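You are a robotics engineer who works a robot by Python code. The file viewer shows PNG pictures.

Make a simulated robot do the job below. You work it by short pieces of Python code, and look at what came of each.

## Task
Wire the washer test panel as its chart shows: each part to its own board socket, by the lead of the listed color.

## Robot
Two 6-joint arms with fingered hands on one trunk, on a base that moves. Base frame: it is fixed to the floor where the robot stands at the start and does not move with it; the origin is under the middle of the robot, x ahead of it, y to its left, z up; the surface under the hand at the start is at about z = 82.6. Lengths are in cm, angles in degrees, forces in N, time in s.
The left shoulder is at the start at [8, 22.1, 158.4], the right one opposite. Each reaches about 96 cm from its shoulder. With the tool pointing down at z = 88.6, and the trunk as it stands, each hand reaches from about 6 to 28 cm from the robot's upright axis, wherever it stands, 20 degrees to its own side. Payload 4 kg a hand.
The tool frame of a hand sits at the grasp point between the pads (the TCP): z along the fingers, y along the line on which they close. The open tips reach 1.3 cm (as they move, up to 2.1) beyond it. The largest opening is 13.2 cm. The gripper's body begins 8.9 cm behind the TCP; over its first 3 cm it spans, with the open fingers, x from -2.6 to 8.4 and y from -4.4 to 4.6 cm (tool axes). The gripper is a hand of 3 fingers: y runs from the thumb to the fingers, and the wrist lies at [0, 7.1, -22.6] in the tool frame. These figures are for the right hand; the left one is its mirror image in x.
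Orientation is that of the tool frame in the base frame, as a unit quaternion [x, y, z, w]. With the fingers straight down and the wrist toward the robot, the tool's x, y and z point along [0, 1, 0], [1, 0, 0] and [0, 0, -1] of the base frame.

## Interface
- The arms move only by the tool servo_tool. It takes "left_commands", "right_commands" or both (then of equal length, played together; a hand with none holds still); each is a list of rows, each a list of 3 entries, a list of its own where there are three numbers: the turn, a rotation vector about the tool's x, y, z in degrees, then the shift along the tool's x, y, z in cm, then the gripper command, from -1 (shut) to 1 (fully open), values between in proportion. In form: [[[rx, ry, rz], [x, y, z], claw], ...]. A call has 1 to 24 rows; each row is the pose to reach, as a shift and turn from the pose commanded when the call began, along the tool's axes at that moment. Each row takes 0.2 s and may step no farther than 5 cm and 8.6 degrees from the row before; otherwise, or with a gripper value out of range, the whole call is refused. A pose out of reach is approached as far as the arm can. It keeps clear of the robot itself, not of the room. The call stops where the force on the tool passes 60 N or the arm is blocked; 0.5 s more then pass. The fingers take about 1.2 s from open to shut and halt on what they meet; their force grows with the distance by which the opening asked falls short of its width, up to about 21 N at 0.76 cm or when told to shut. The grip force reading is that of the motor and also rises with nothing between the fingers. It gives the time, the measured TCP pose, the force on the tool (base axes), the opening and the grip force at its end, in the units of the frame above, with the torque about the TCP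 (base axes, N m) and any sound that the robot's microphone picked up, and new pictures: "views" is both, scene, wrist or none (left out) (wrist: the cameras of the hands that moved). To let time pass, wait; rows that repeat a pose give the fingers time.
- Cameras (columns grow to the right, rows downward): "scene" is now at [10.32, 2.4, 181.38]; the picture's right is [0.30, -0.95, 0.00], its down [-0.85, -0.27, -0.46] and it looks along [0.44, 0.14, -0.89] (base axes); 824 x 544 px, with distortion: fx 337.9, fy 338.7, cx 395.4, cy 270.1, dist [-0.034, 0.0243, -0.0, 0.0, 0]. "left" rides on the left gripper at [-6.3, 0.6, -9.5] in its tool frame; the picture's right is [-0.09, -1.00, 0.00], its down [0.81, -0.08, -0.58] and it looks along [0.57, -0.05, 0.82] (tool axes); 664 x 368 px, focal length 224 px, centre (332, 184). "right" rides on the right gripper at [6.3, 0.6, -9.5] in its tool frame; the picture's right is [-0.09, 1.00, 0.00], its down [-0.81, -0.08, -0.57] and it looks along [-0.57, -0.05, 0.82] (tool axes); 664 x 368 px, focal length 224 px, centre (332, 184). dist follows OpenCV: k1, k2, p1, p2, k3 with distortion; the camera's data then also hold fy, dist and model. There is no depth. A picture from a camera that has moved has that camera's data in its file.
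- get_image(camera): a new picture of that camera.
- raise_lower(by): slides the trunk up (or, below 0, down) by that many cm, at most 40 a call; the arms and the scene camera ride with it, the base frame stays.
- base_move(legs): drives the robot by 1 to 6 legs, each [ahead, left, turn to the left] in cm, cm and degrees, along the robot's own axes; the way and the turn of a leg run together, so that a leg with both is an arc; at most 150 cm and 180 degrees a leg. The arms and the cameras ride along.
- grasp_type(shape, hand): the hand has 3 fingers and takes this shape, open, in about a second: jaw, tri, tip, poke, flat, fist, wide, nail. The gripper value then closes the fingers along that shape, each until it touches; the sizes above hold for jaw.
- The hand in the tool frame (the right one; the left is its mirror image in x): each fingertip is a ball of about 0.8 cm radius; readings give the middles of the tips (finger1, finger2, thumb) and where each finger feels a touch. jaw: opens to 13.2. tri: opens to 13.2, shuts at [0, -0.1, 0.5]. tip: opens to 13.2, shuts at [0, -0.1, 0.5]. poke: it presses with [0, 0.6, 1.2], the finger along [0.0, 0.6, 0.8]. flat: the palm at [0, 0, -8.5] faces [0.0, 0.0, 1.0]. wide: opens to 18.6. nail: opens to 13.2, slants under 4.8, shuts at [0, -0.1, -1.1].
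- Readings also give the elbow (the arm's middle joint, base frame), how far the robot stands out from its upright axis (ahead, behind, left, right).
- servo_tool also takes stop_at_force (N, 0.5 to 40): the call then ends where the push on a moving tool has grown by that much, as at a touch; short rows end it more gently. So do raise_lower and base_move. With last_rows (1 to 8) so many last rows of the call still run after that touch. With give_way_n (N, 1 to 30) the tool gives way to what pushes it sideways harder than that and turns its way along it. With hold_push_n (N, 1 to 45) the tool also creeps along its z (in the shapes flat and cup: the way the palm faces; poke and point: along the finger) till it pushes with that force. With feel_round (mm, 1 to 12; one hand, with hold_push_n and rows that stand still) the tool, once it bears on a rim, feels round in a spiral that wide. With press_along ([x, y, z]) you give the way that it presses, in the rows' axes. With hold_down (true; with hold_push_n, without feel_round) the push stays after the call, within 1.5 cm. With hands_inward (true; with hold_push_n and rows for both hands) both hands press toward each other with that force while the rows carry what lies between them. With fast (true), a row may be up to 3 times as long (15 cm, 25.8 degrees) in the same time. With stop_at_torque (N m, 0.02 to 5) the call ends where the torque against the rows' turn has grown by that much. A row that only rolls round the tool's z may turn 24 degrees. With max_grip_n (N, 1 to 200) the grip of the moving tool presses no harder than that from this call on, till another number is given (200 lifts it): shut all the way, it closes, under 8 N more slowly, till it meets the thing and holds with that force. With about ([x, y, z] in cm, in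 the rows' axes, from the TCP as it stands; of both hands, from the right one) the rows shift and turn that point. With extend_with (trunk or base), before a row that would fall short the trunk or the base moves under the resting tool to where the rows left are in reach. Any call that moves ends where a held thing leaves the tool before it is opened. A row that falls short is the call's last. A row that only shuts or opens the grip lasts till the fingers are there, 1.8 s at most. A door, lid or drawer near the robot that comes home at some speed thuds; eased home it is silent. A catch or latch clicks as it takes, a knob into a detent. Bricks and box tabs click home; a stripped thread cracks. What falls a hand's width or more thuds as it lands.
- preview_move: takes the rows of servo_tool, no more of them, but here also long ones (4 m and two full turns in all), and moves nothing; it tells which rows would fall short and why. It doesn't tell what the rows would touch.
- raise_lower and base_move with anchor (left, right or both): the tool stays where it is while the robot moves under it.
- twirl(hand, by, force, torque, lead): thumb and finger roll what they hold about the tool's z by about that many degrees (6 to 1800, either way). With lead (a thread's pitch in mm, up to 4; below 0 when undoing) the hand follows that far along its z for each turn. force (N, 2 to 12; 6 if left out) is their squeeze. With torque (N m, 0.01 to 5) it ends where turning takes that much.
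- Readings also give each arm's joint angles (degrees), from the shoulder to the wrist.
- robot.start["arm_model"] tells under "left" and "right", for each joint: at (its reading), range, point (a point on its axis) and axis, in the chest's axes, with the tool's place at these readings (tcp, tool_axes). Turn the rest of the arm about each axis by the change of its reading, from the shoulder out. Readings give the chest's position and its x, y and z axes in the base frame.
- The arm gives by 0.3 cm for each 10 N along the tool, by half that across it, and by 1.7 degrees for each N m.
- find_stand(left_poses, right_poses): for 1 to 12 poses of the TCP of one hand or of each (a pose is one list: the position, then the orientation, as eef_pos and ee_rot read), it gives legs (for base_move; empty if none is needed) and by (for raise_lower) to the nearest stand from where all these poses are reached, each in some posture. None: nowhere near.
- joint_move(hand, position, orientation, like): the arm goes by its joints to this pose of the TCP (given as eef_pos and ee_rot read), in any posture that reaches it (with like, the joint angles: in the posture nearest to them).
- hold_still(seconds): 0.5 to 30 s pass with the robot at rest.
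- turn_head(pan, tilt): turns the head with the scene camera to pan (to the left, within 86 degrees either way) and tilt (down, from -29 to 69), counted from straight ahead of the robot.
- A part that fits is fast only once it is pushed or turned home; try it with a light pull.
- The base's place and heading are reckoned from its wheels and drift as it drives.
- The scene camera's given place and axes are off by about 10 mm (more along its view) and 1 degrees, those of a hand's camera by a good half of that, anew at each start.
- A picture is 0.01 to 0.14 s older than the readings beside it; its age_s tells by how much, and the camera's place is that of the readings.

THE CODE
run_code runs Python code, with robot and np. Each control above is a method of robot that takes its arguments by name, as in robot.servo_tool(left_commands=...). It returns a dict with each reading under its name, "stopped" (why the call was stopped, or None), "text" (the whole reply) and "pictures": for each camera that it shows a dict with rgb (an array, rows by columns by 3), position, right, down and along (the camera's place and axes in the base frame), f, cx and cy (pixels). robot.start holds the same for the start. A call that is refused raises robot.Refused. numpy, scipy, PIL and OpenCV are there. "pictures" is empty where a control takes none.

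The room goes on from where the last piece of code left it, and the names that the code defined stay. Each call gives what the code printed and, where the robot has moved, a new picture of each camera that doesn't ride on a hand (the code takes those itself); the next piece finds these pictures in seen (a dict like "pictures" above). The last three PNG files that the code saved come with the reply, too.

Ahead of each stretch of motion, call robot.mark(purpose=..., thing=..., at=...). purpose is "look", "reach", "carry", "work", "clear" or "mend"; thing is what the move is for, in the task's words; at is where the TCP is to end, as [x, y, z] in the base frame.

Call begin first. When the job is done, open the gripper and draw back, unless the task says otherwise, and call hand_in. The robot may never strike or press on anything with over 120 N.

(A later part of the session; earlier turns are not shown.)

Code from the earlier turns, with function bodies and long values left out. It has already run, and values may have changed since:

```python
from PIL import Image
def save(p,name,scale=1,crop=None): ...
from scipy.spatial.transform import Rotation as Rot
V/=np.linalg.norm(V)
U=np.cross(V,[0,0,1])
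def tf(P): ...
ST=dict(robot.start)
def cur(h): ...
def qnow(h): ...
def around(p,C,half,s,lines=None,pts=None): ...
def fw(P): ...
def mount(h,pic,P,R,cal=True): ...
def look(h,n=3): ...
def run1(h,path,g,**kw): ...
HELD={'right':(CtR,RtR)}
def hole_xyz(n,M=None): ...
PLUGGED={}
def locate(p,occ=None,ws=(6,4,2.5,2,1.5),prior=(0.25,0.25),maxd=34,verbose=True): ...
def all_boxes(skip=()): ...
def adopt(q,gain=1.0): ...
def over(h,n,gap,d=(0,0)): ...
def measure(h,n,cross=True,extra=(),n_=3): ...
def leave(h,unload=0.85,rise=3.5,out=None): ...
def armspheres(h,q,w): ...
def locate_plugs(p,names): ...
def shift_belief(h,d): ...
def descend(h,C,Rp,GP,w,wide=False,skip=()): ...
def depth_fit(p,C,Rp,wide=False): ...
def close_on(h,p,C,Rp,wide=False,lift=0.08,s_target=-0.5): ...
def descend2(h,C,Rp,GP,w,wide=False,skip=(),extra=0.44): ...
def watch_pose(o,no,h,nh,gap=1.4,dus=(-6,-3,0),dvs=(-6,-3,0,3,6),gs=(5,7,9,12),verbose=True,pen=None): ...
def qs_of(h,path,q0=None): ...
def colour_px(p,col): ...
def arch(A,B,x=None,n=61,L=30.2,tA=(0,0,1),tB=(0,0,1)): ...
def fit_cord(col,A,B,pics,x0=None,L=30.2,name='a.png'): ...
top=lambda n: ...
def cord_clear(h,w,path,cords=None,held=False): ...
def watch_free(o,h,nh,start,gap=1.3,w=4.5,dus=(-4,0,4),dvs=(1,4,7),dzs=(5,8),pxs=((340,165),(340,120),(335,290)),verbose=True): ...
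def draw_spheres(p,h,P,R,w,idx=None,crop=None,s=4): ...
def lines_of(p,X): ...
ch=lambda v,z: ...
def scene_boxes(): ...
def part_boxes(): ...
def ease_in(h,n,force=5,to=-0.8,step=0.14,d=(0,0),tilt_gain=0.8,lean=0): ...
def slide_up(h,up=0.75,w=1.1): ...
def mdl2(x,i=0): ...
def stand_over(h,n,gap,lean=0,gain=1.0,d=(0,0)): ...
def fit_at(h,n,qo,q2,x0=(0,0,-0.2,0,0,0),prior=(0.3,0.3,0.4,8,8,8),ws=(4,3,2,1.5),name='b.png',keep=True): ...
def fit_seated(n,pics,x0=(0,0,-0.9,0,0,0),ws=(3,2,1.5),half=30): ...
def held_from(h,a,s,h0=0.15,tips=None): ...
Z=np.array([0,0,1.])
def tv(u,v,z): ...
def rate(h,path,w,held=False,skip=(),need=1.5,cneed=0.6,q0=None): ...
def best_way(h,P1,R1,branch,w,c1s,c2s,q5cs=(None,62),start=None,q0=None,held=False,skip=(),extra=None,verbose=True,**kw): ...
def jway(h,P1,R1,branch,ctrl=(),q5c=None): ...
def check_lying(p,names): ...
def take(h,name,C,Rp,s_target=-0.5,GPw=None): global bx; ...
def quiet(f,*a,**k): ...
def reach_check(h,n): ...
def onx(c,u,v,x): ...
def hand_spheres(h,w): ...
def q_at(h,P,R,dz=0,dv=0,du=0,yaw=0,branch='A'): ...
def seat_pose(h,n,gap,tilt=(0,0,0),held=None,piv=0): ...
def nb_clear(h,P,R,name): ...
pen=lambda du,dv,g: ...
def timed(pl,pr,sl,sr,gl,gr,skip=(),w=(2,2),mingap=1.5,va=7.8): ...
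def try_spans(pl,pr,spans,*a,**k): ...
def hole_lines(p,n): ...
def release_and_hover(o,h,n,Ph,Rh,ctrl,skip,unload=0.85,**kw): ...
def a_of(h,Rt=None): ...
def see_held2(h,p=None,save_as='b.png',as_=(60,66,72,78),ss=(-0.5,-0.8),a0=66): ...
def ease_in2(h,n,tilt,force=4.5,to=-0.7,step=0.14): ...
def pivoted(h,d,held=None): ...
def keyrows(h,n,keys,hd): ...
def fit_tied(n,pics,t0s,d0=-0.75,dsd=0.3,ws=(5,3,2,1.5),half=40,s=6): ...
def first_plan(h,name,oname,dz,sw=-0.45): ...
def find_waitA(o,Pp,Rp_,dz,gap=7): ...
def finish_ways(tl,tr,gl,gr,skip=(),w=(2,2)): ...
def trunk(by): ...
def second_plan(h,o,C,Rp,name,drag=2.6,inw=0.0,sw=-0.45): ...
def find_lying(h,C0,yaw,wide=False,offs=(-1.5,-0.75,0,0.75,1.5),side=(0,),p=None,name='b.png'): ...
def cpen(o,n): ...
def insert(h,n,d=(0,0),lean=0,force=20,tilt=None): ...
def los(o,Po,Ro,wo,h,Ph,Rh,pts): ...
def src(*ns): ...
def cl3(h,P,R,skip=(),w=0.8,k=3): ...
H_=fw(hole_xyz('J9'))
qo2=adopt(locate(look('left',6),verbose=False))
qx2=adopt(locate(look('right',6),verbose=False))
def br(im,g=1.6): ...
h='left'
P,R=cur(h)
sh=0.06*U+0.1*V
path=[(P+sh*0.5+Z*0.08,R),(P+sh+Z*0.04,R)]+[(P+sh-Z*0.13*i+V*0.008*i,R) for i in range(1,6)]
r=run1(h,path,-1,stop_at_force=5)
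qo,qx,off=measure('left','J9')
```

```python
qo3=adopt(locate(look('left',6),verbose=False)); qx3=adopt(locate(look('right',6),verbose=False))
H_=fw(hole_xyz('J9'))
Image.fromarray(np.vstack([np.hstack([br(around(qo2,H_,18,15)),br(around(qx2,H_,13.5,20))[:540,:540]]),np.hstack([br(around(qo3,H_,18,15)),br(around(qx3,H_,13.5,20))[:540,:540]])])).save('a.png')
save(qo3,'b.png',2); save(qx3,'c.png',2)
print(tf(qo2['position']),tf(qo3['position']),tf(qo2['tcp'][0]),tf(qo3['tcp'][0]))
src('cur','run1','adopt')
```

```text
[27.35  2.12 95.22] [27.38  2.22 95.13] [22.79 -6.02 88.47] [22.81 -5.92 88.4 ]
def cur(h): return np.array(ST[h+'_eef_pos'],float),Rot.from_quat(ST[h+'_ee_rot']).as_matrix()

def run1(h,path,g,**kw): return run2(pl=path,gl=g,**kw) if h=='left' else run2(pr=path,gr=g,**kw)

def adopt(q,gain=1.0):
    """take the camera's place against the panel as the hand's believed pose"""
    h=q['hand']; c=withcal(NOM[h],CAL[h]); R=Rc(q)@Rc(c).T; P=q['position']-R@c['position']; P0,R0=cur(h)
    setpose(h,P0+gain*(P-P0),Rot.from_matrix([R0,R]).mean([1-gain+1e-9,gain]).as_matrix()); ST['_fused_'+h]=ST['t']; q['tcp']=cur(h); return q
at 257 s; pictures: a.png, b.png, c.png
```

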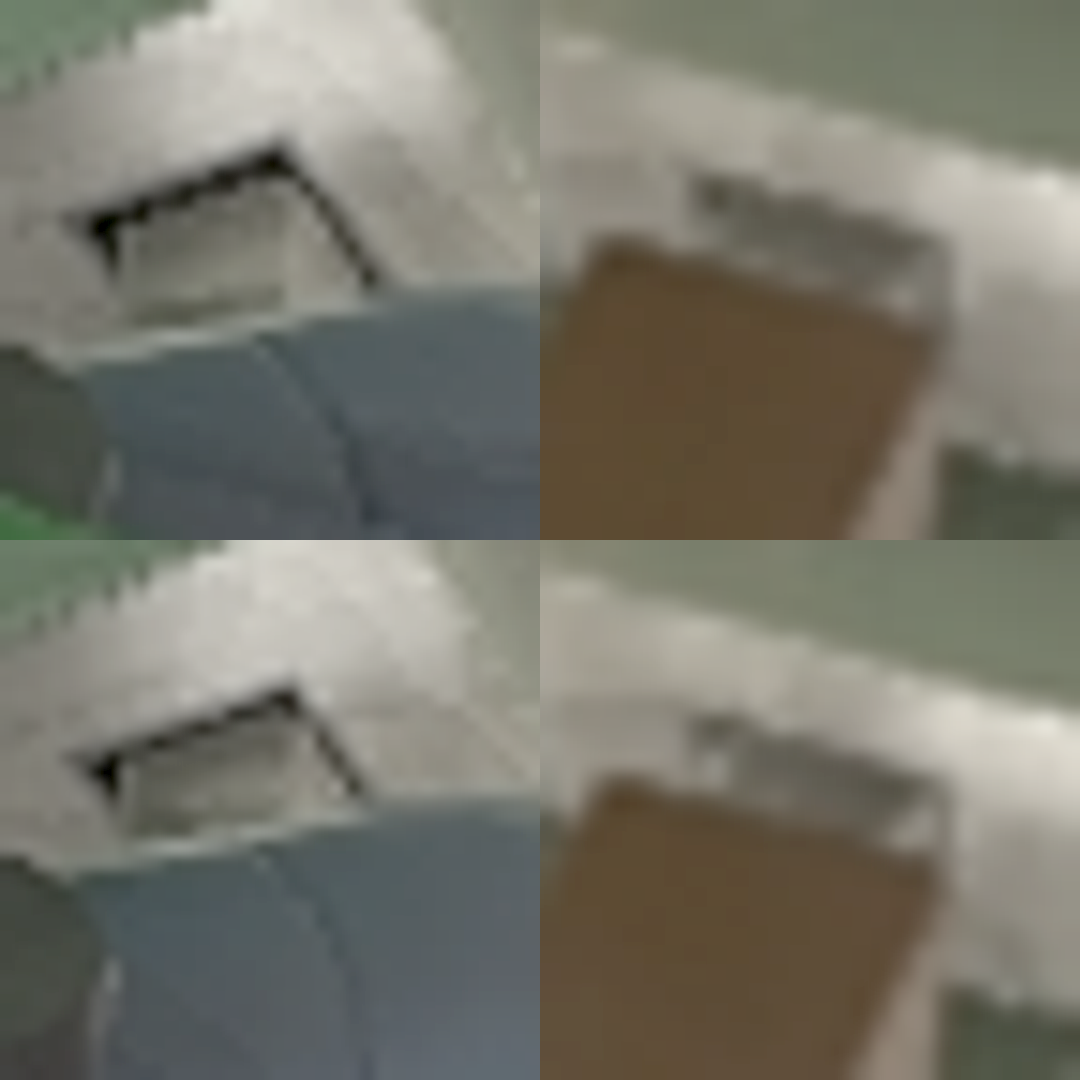

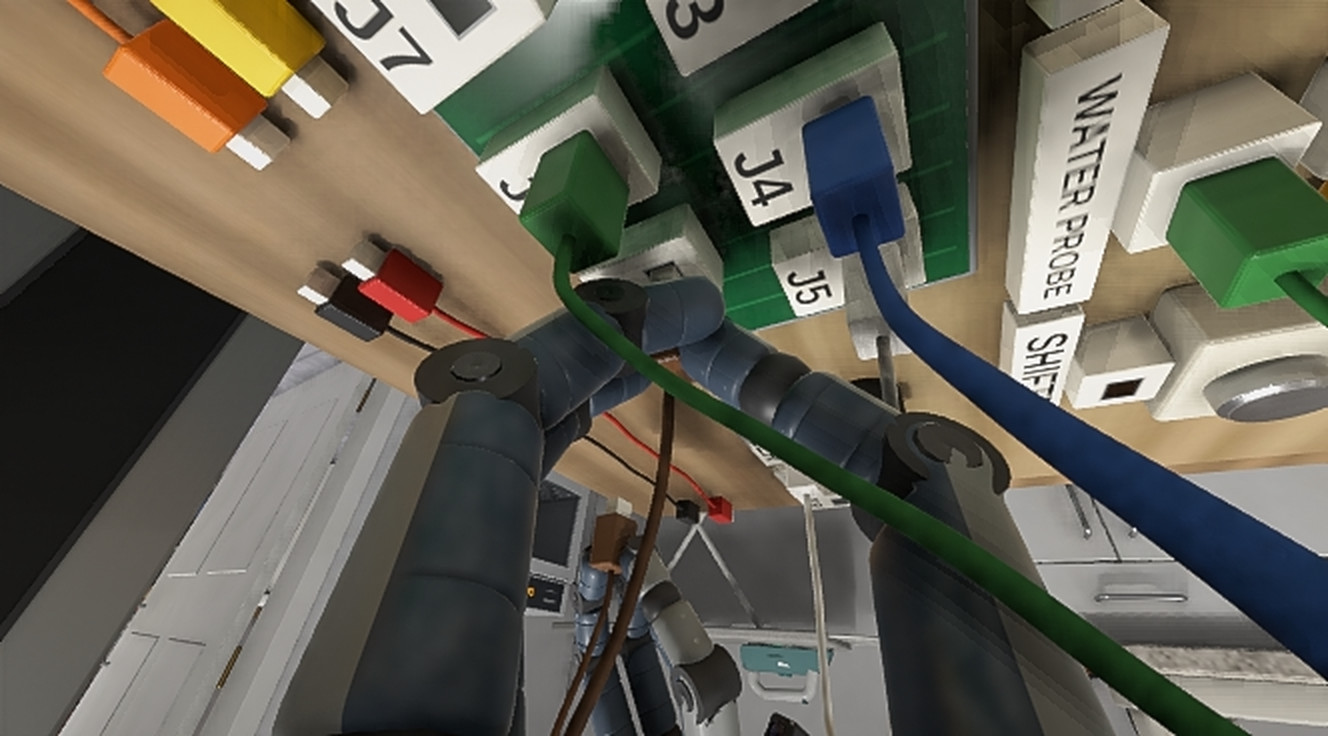

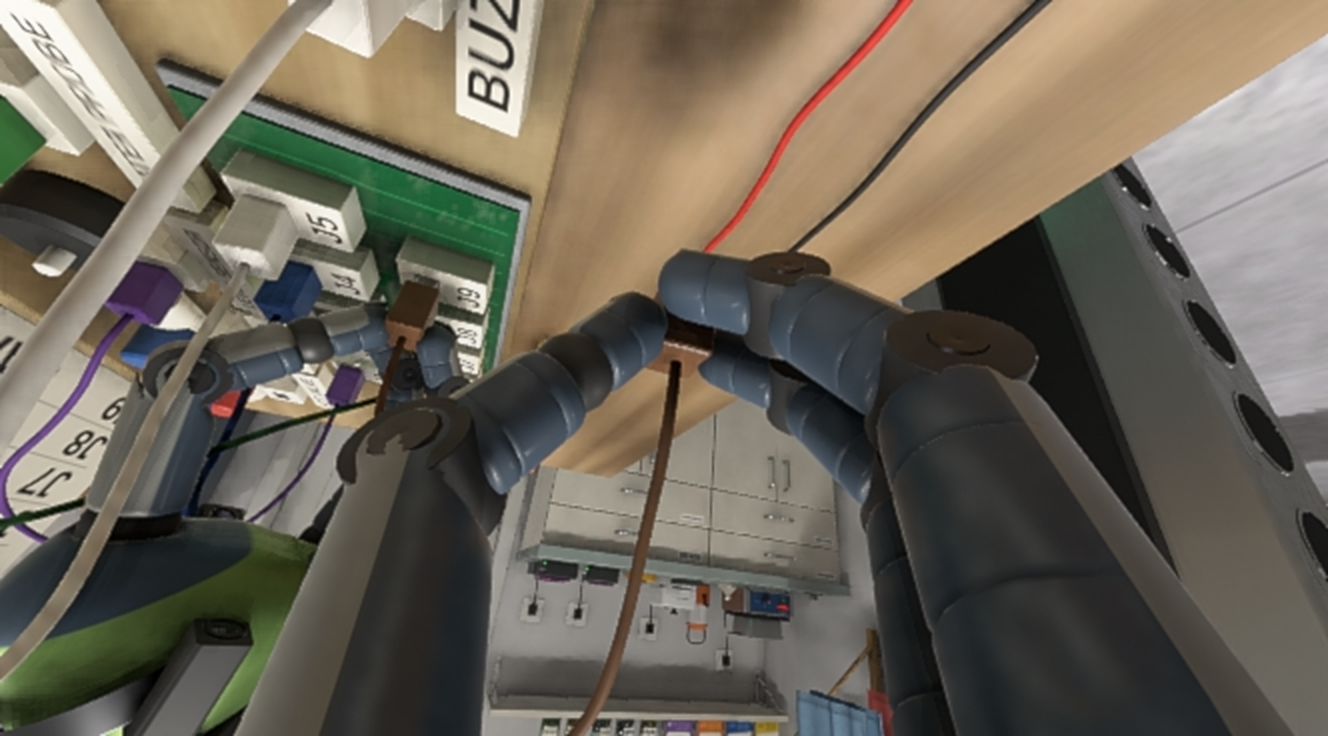

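```python
h='left'; x=fit_at('left','J9',qo3,qx3,x0=(-0.05,0.05,-0.12,10.6,1,-1.5),keep=True,name=None)
P,R=cur(h); tips=np.array(ST[h+'_fingertips']); G=P+R@((tips[1]+tips[2])/2); print(tf(G))
def turned(P,R,G,deg,sh): Q=Rot.from_rotvec(U*np.radians(deg)).as_matrix(); return G+Q@(P-G)+sh,Q@R
for dg in (0,2,3,4,6): print(dg,nb_clear(h,*turned(P,R,G,dg,-Z*0.75),'plJ8'),nb_clear(h,*turned(P,R,G,dg,-Z*0.75+V*0.1),'plJ8'))
path=[turned(P,R,G,4*min(1,max(0,i-1)/5),-Z*1.6*i/9+V*0.04*min(1,i/4)+U*0.03) for i in range(1,10)]
r=run1(h,path,-1,stop_at_force=20,gain=0.0)
print('push:',(r['stopped'] or '')[:22],'F',r[h+'_contact_force'],'heard',r.get('heard'),'tips',r[h+'_fingertips'],'touch',r.get(h+'_touch'))
qo=locate(look('left',4),verbose=False); qx=[locate(look('right',4),verbose=False)]
x=fit_at('left','J9',qo,qx[0],x0=(0,0,-0.8,9,0,0),keep=False)
```

```text
nose, tilt [-0.08  0.07 -0.14 10.11  1.48 -2.06] med 0.21 93 tips [[-0.27, -1.29, 1.38], [-0.81, 1.31, 0.18], [-0.83, -1.17, 0.19]]
[22.04 -6.26 88.28]
0 0.21 0.14
2 0.3 0.23
3 0.34 0.27
4 0.39 0.32
6 0.48 0.42
push: stopped in row 9 (left F [-2.2, -0.3, 2.9] heard None tips [[-1.17, 0.11, 0.17], [1.22, 1.71, 0.66], [-0.02, -0.51, -0.05]] touch [None, [0.89, 1.27, 0.5], [0.12, 0.04, 0.12]]
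nose, tilt [-0.01  0.07 -0.52 10.5   0.47 -1.01] med 0.27 117 tips [[0.16, -1.32, 1.33], [-0.42, 1.32, 0.23], [-0.56, -1.32, 0.23]]
at 260 s; pictures: scene, b.png
```

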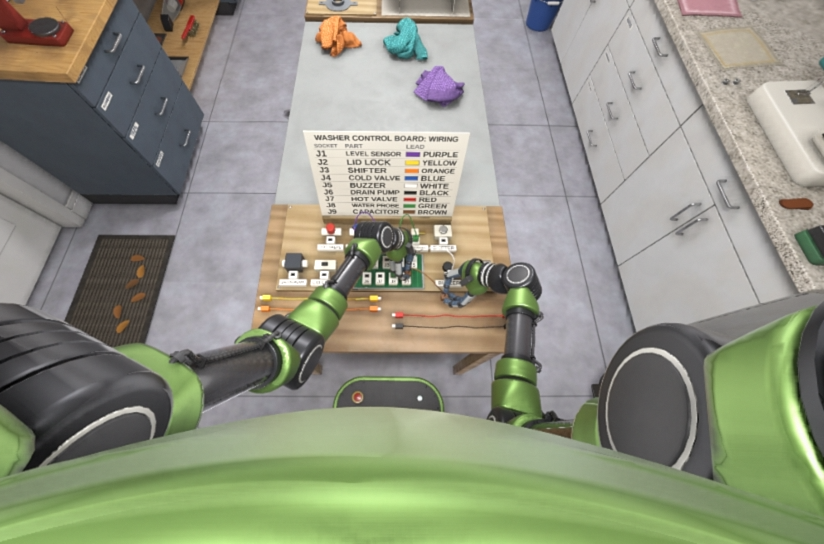

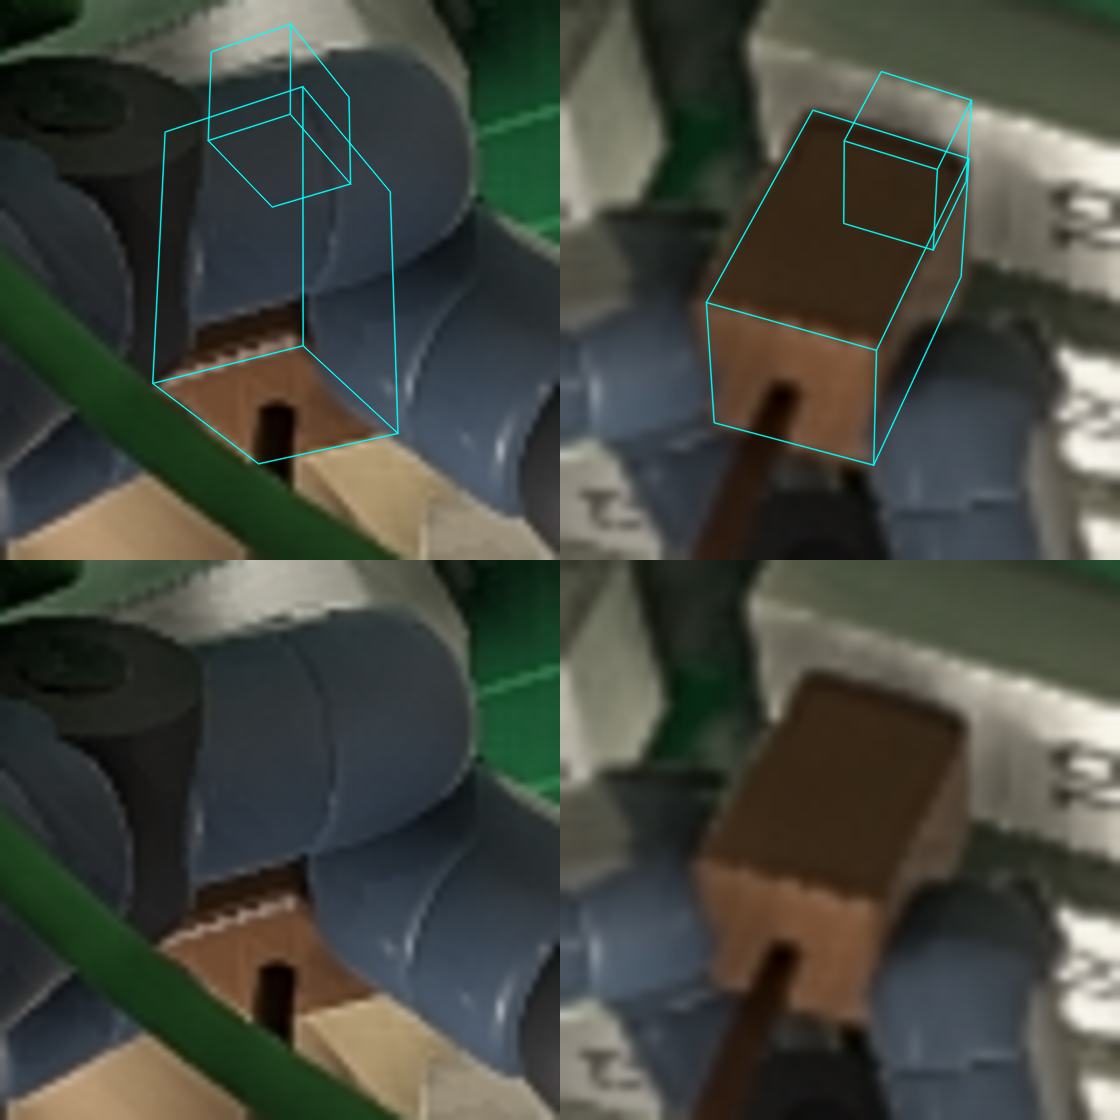

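```python
h='left'; qo=adopt(qo); qx=[adopt(qx[0])]
x=fit_at('left','J9',qo,qx[0],x0=tuple(x),keep=True,name=None,ws=(2,1.5)); print('a',a_of('left'),'q',qnow('left'),'nb',nb_clear(h,*cur(h),'plJ8'))
hd=HELD[h]
for t in (6,4,2,0):
  for pv in (4,7,10,13):
    P,R=seat_pose(h,'J9',-0.85,(t,0,-1),pivoted(h,pv,hd)); print(t,pv,nb_clear(h,P,R,'plJ8'),np.round(q_at(h,P,R),1)[-1],cl3(h,P,R,k=3))
save(qo,'a.png',2)
fit_seated('J8',[qo])
```

```text
nose, tilt [-0.    0.   -0.55  9.08 -0.84  1.92] med 0.23 97 tips [[-0.07, -1.39, 1.3], [-0.68, 1.28, 0.32], [-0.77, -1.35, 0.18]]
a 66.1465631335198 q [-24.41  12.2    0.    63.08  27.38 -43.66 164.41] nb 0.54
6 4 0.27 160.8 [('plJ8', 0.27), ('plJ5', 0.79), ('J9', 0.9)]
6 7 0.41 164.5 [('plJ8', 0.41), ('plJ5', 0.74), ('J9', 0.95)]
6 10 0.53 167.9 [('plJ8', 0.53), ('plJ5', 0.7), ('J9', 0.96)]
6 13 0.64 171.1 [('plJ8', 0.64), ('plJ5', 0.65), ('J9', 0.94)]
4 4 0.12 158.2 [('plJ8', 0.12), ('plJ5', 0.82), ('J9', 0.86)]
4 7 0.25 162.0 [('plJ8', 0.25), ('plJ5', 0.78), ('J9', 0.91)]
4 10 0.38 165.5 [('plJ8', 0.38), ('plJ5', 0.73), ('J9', 0.97)]
4 13 0.49 168.9 [('plJ8', 0.49), ('plJ5', 0.69), ('J9', 0.95)]
2 4 -0.04 155.4 [('plJ8', -0.04), ('J9', 0.82), ('plJ5', 0.87)]
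2 7 0.1 159.3 [('plJ8', 0.1), ('plJ5', 0.82), ('J9', 0.88)]
2 10 0.23 163.1 [('plJ8', 0.23), ('plJ5', 0.77), ('J9', 0.93)]
2 13 0.33 166.6 [('plJ8', 0.33), ('plJ5', 0.72), ('J9', 0.96)]
0 4 -0.19 152.5 [('plJ8', -0.19), ('J9', 0.78), ('plJ5', 0.92)]
0 7 -0.06 156.6 [('plJ8', -0.06), ('J9', 0.83), ('plJ5', 0.87)]
0 10 0.08 160.5 [('plJ8', 0.08), ('plJ5', 0.81), ('J9', 0.89)]
0 13 0.18 164.1 [('plJ8', 0.18), ('plJ5', 0.76), ('J9', 0.94)]
J8 nose, tilt [ 0.11  0.12 -0.48 -1.4   2.79  3.01] med 0.17 84
at 260 s; pictures: a.png
```

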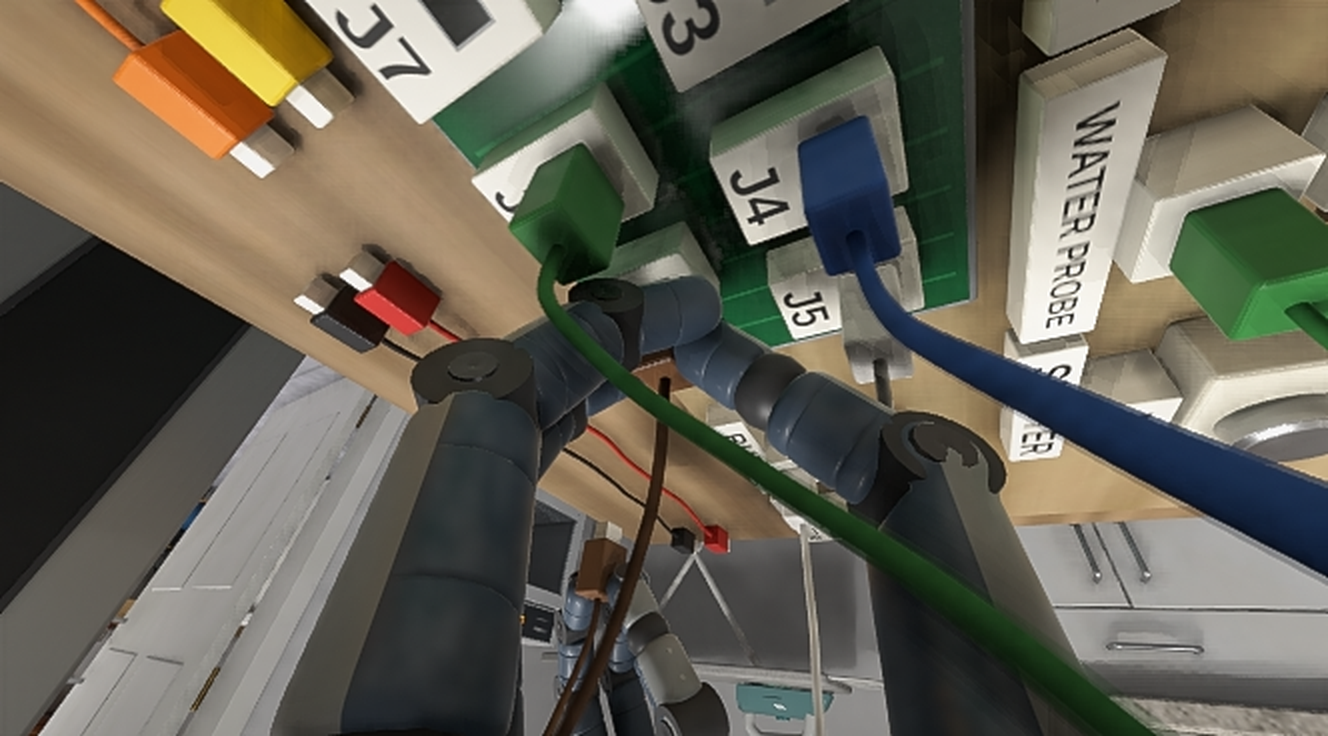

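```python
robot.mark(purpose='mend',thing='straighten brown plug in J9 socket',at=[float(x) for x in seat_pose(h,'J9',-0.85,(3.5,0,-1),pivoted(h,10,hd))[0]])
rows=keyrows(h,'J9',[(0,-0.55,9,0,-0.8,1.9,0),(5,-0.65,3.5,10,0,-1,0.12)],hd)
print([nb_clear(h,*p_,'plJ8') for p_ in rows])
r=run1(h,rows,-1,stop_at_force=15,gain=0.0)
print((r['stopped'] or '')[:22],'F',r[h+'_contact_force'],'heard',r.get('heard'),'tips',r[h+'_fingertips'],'touch',r.get(h+'_touch'),qnow(h))
Pc,Rc_=cur(h)
qo=locate(look('left',4),verbose=False); qx=[locate(look('right',4),verbose=False)]
print(tf(qo['position'])-tf(mount('left',qo,Pc,Rc_)['position']))
x=fit_at('left','J9',qo,qx[0],x0=(0,0,-0.6,5,0,0),keep=False)
```

```text
[0.52, 0.48, 0.44, 0.4, 0.37]
 F [-0.9, -4.9, 5.8] heard None tips [[-1.17, 0.11, 0.17], [1.2, 1.67, 0.54], [-0.02, -0.51, -0.05]] touch [None, [0.87, 1.27, 0.58], [0.12, 0.04, 0.19]] [-25.51  14.38   0.    60.95  22.98 -46.63 165.2 ]
[-0.04 -0.14  0.06]
nose, tilt [-0.03 -0.01 -0.47  7.73  0.73 -0.66] med 0.25 106 tips [[0.02, -1.4, 1.66], [-0.55, 1.22, 0.66], [-0.56, -1.34, 0.47]]
at 261 s; pictures: scene, b.png
```

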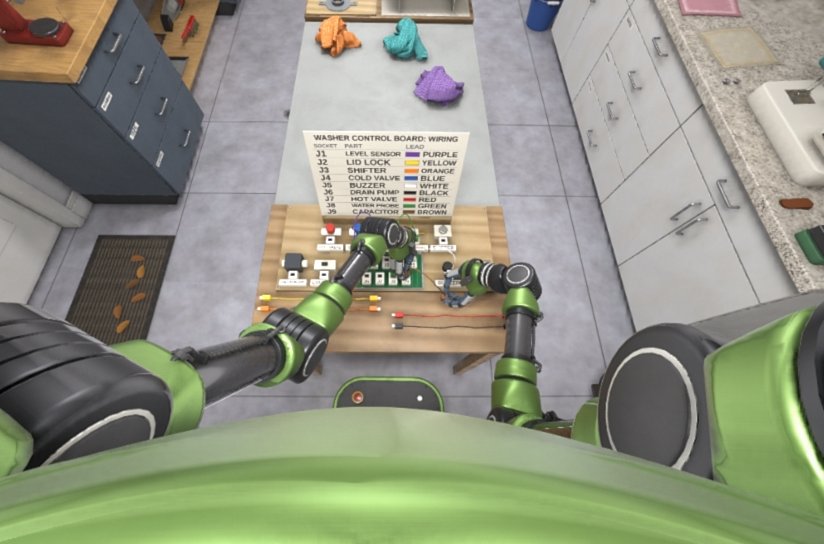

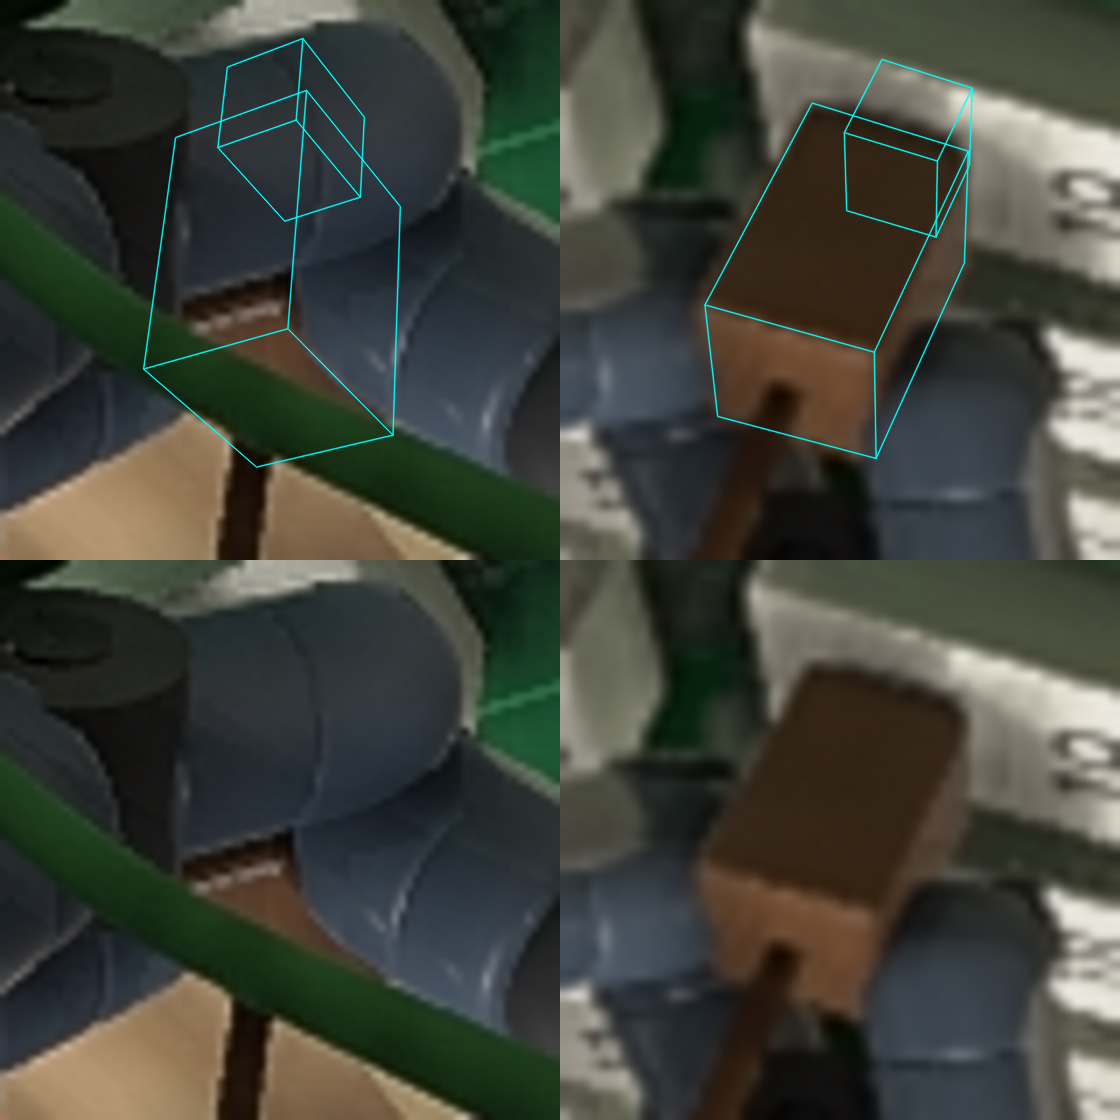

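```python
for t0 in (0,2,4):
    x=fit_at('left','J9',qo,qx[0],x0=(0,0,-0.55,t0,0,0),keep=False,ws=(2.5,2,1.5),prior=(0.1,0.1,0.3,6,6,6))
```

```text
nose, tilt [-0.02 -0.08 -0.51 -0.58  0.54  0.64] med 0.19 82 tips [[-0.23, -1.43, 1.39], [-0.66, 1.21, 0.37], [-0.63, -1.35, 0.13]]
nose, tilt [-0.01  0.02 -0.53  4.6   0.37  0.45] med 0.26 93 tips [[-0.12, -1.42, 1.49], [-0.65, 1.21, 0.51], [-0.63, -1.35, 0.28]]
nose, tilt [-0.03 -0.01 -0.47  7.85  0.76 -0.61] med 0.25 105 tips [[0.03, -1.4, 1.67], [-0.54, 1.22, 0.67], [-0.56, -1.34, 0.48]]
at 261 s; pictures: b.png
```

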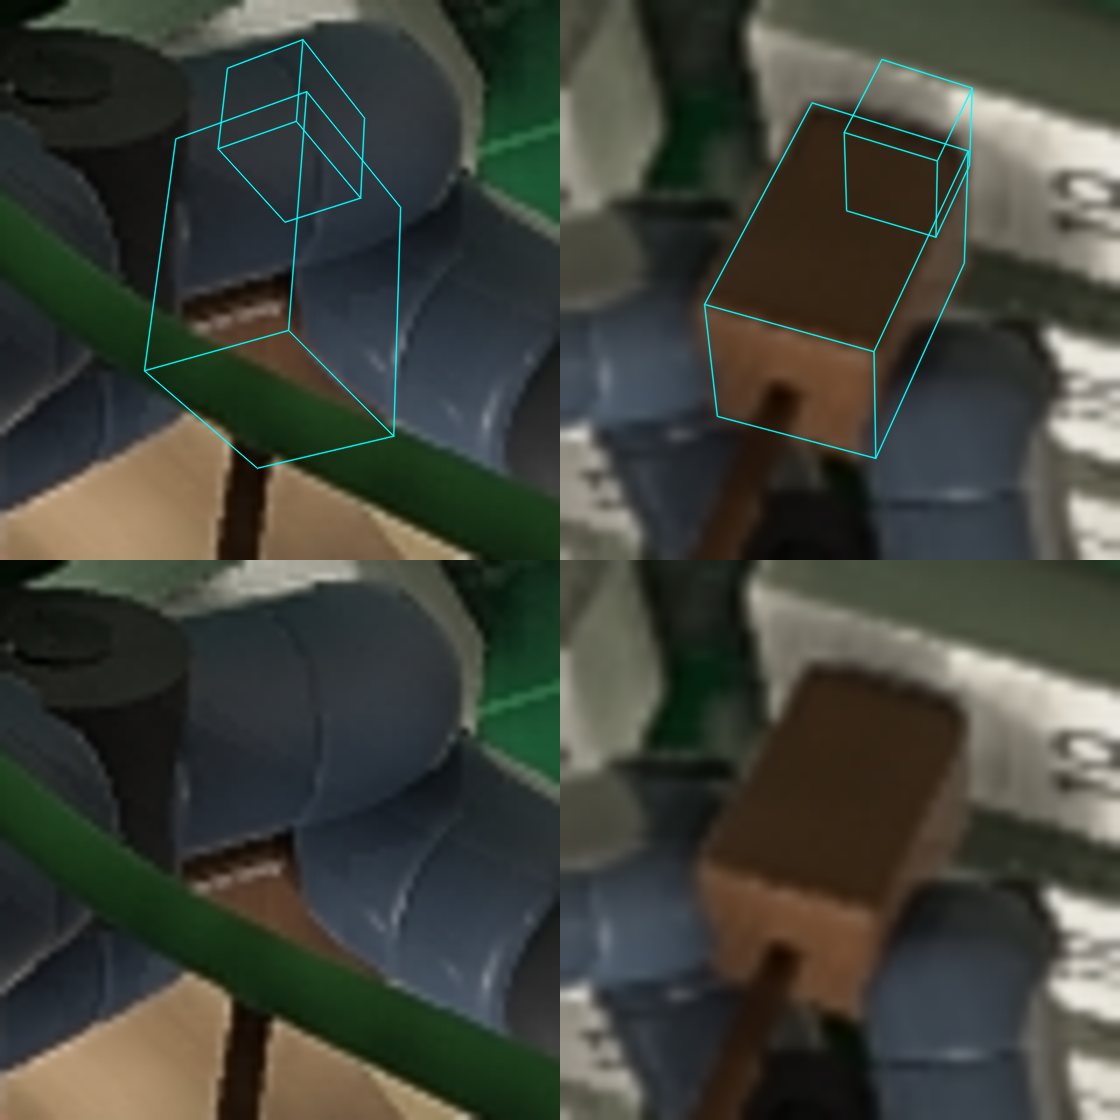

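```python
robot.mark(purpose='work',thing='brown plug into J9 socket',at=[float(x) for x in cur(h)[0]-Z*0.35])
P,R=cur(h); path=[(P-Z*1.05*i/7-V*0.06*min(1,i/3),R) for i in range(1,8)]
print([nb_clear(h,p_[0]-V*0.1+Z*0.3,p_[1],'plJ8') for p_ in path])
r=run1(h,path,-1,stop_at_force=17,gain=0.0)
print((r['stopped'] or '')[:22],'F',r[h+'_contact_force'],'heard',r.get('heard'),'tips',r[h+'_fingertips'],'touch',r.get(h+'_touch'),qnow(h))
qo=locate(look('left',4),verbose=False); qx=[locate(look('right',4),verbose=False)]
x=fit_at('left','J9',qo,qx[0],x0=(0,0,-0.8,2,0,0),keep=False,ws=(3,2,1.5),prior=(0.1,0.1,0.3,6,6,6))
```

```text
[0.56, 0.48, 0.4, 0.3, 0.2, 0.1, 0.03]
 F [-3.3, -1.4, 19.2] heard snap tips [[-1.17, 0.11, 0.17], [1.17, 1.68, 0.65], [0.0, -0.47, -0.02]] touch [[-1.72, 2.41, -0.73], [0.85, 1.28, 0.55], [0.18, 0.03, 0.15]] [-25.58  15.22   0.    57.92  23.79 -44.59 164.07]
nose, tilt [ 0.03  0.11 -0.76  5.04  0.78 -3.94] med 0.23 104 tips [[0.69, -1.28, 1.39], [0.27, 1.29, 0.22], [0.18, -1.24, 0.18]]
at 263 s; pictures: scene, b.png
```

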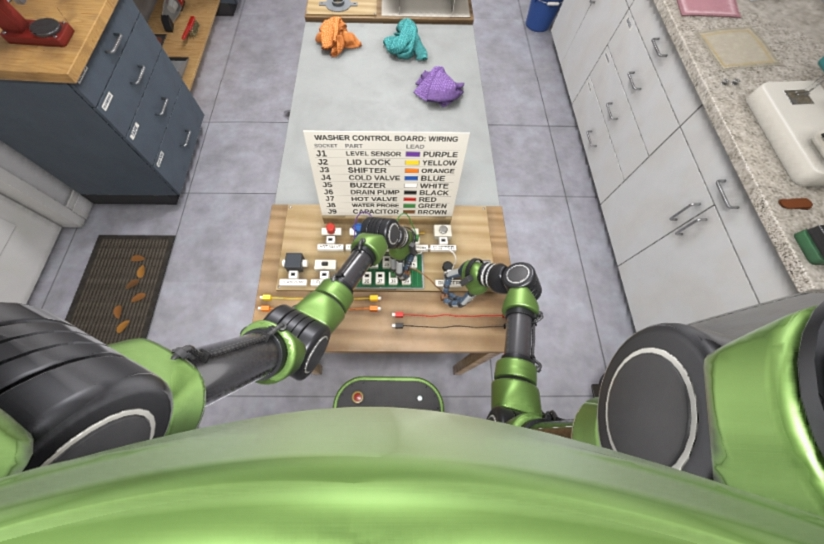

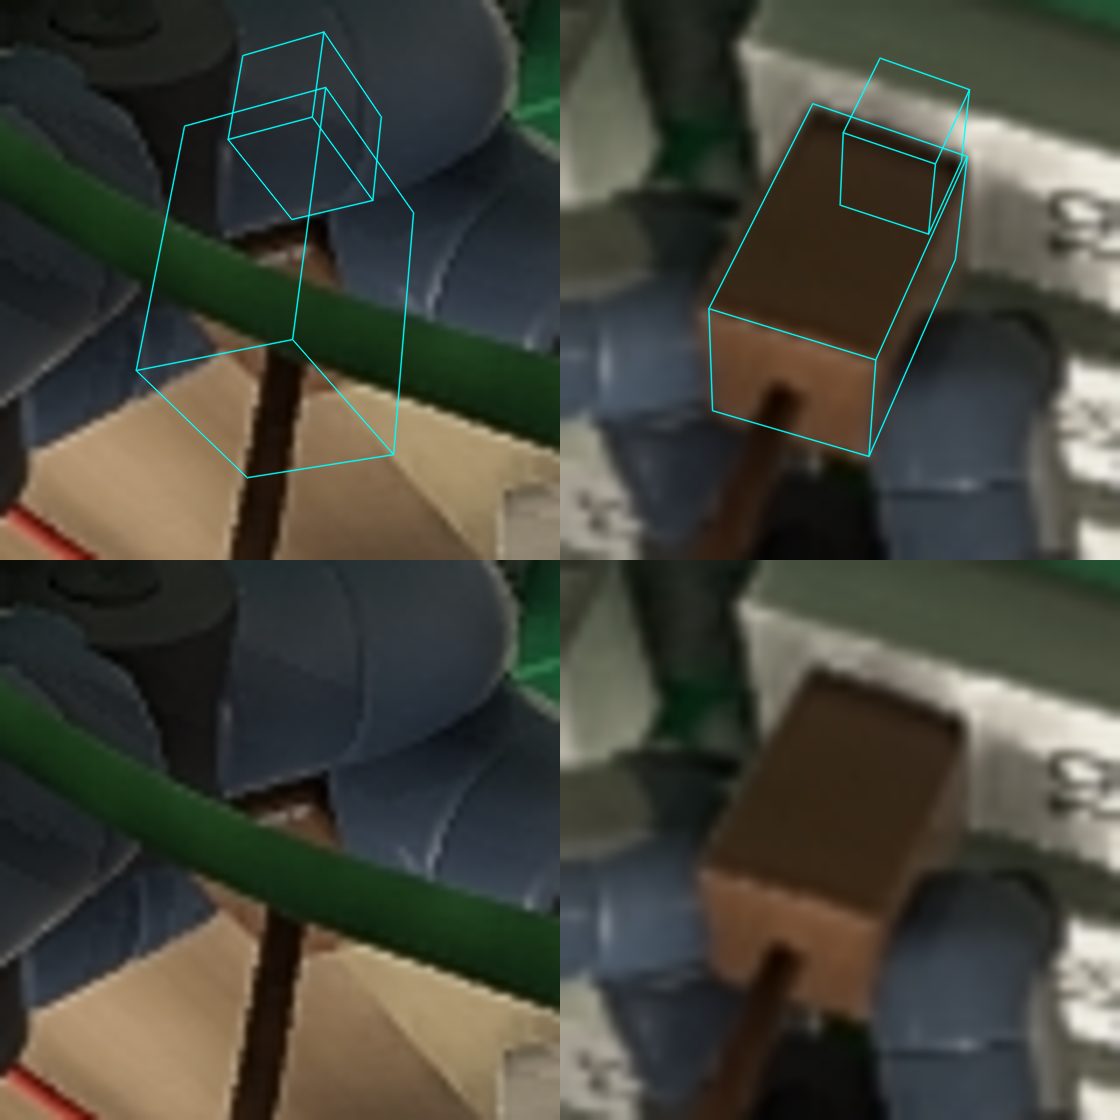

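```python
p=look('left',4); save(p,'a.png',2)
qo=locate(p,verbose=True); print(tf(qo['position']),tf(p['position']))
P,R=cur(h); print('touch at',tf(P+R@np.array([-1.72,2.41,-0.73])), 'nb',nb_clear(h,P,R,'plJ8'))
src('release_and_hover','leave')
```

```text
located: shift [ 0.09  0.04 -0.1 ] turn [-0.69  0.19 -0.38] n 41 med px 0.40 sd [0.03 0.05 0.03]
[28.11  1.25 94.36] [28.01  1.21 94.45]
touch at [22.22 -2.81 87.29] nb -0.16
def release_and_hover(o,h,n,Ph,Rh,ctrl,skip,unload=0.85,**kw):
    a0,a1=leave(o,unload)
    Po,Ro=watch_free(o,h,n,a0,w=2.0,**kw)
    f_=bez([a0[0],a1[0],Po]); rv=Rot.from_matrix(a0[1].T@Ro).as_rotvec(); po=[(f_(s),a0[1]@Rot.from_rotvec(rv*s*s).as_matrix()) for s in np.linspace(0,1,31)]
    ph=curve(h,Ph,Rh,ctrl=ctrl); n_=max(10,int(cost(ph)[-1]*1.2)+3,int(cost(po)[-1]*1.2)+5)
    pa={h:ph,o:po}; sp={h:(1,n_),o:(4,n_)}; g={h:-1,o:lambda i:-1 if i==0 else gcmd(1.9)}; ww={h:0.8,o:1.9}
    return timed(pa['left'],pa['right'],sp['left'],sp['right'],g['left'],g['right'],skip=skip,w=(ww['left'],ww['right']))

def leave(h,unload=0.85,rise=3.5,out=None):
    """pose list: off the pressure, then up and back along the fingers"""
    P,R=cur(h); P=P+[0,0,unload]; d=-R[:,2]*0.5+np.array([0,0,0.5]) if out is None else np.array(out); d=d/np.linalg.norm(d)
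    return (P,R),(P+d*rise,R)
at 263 s; pictures: a.png
```

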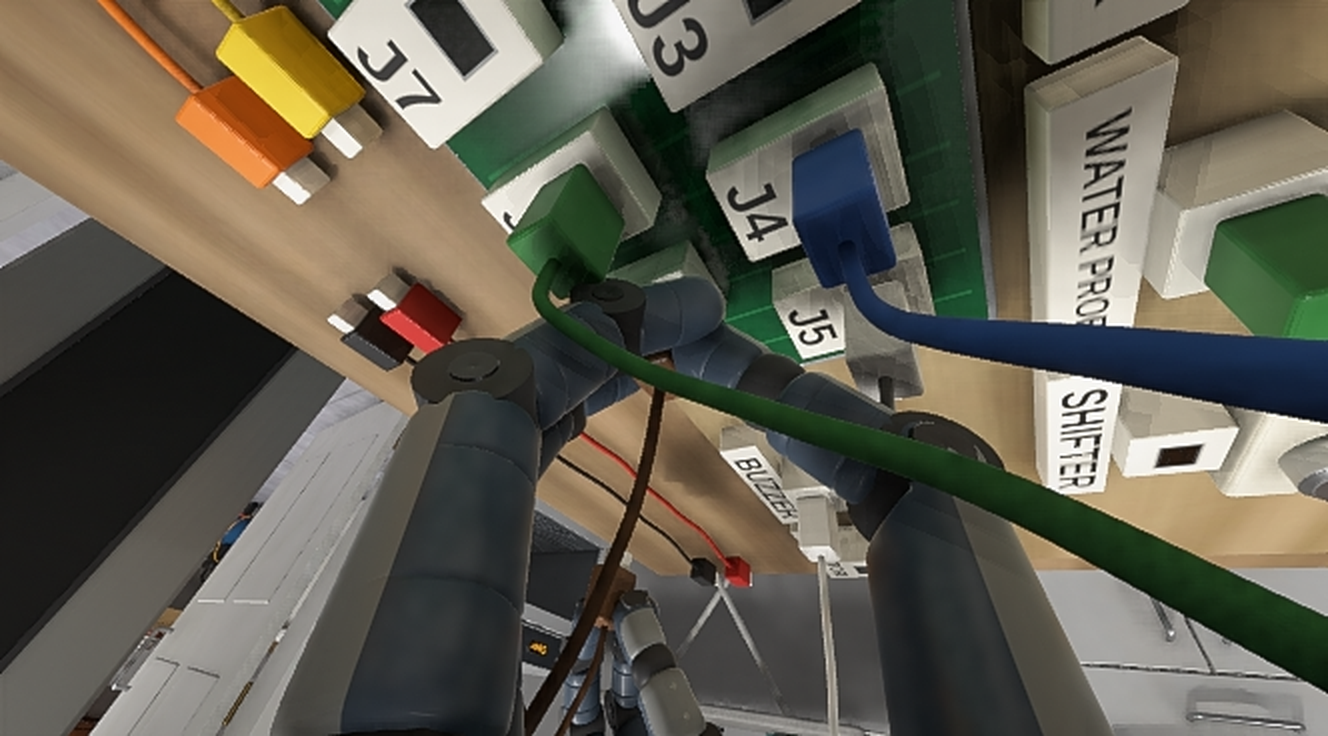

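```python
PLUGGED['J9']='brown'; bx=all_boxes()
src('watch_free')
see_held2('right')
Ph,Rh=over('right','cap',1.4); print(tf(Ph),q_at('right',Ph,Rh),cl3('right',*over('right','cap',-0.85)))
P,R=cur('right'); print(tf(P))
```

```text
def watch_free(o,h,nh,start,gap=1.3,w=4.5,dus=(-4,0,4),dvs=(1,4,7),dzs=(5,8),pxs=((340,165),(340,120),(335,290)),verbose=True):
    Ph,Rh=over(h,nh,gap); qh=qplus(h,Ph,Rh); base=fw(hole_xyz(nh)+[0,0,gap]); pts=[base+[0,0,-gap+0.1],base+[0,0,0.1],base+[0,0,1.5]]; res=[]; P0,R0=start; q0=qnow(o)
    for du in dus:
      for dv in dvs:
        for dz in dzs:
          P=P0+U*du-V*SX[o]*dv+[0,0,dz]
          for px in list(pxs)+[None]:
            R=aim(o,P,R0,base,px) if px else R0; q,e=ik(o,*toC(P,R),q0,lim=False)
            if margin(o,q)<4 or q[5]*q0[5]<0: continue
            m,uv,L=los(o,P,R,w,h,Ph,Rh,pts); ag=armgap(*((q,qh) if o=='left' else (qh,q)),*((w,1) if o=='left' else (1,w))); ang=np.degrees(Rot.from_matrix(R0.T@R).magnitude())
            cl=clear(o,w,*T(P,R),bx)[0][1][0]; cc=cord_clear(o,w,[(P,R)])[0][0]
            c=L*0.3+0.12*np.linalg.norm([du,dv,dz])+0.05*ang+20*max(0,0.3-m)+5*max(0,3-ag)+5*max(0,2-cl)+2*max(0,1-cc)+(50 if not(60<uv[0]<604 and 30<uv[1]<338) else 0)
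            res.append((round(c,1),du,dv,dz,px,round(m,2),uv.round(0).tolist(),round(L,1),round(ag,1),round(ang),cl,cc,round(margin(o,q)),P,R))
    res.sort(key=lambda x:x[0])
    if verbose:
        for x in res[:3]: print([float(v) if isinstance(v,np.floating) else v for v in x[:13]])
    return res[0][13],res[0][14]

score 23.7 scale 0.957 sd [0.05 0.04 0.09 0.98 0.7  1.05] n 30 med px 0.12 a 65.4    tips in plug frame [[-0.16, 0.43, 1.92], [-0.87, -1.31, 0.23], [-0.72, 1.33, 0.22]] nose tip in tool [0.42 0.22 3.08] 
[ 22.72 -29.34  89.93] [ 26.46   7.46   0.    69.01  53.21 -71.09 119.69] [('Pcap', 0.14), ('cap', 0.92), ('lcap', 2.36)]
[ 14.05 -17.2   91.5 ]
at 263 s; pictures: b.png
```

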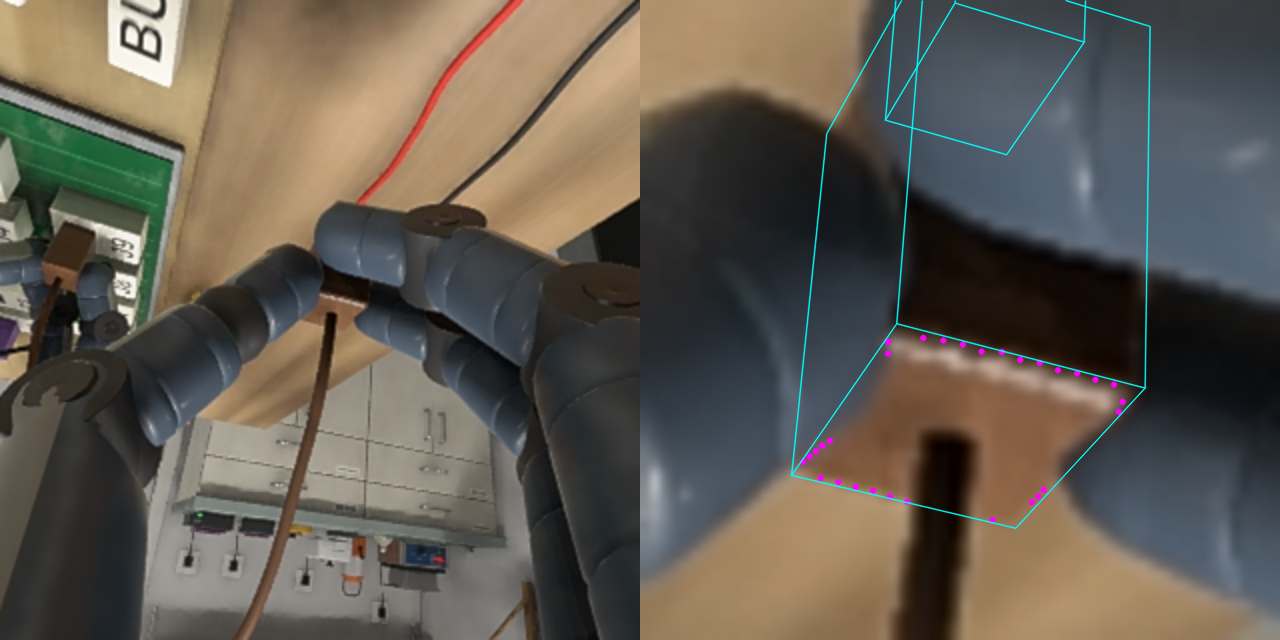

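```python
plan=release_and_hover('left','right','cap',Ph,Rh,[tv(15,-29,93)],('J9','plJ9','plJ8'),unload=0.7,dus=(-9,-6,-3),dvs=(-4,-2,1),dzs=(4,6,8))
print(cord_clear('left',1.9,plan['pl'])[:3],cord_clear('right',0.8,plan['pr'],held=True)[:3])
print([tf(p_[0]).round(1).tolist() for p_ in plan['pl']])
print([nb_clear('left',*p_,'plJ8') for p_ in plan['pl'][:8]])
```

```text
[12.6, -3, -4, 4, (340, 165), 0.47, [340.0, 166.0], 31.3, 16.6, 50, 3.4, 1.1, 32]
[13.4, -3, -4, 8, (340, 120), 0.9, [340.0, 121.0], 32.2, 17.6, 52, 6.02, 2.3, 45]
[13.9, -3, -2, 8, (340, 120), 0.63, [340.0, 121.0], 34.0, 19.5, 53, 5.61, 1.1, 46]
rows 20 arm gap 10.9 margins 0 5 body 84 -12
 clear L ('plJ5', (0.17, 43)) R ('Pcap', (2.13, 18)) TCP span max 40.9 end q [-28.  -6.   0.  76.  85.  -7. 140.] [ 27.   7.   0.  69.  53. -71. 120.]
 fast False max turn 4.0 min|q6| 6.0 6.0 spans [15, 17, 19, 21, 24, 27, 30, 34, 37, 41, 41, 37, 34, 31, 28, 25, 23, 22, 21, 20]
[(-2.6, 'green', 55), (-2.6, 'green', 55), (-2.6, 'green', 55)] [(3.3, 'white', 47), (4.5, 'white', 47), (6.3, 'white', 47)]
[[23.0, -5.7, 87.4], [23.0, -5.7, 87.4], [23.0, -5.7, 87.4], [23.0, -5.7, 87.4], [23.1, -5.7, 88.4], [23.0, -5.9, 89.0], [22.9, -6.1, 89.5], [22.7, -6.3, 89.8], [22.5, -6.6, 90.2], [22.3, -6.9, 90.4], [22.0, -7.2, 90.6], [21.7, -7.6, 90.8], [21.5, -7.9, 91.0], [21.2, -8.2, 91.1], [21.0, -8.5, 91.2], [20.7, -8.8, 91.3], [20.5, -9.1, 91.3], [20.3, -9.3, 91.4], [20.2, -9.5, 91.4], [20.0, -9.7, 91.4]]
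[0.2, 0.2, 0.2, 0.2, 0.83, 1.35, 1.75, 2.13]
at 263 s; pictures: scene
```

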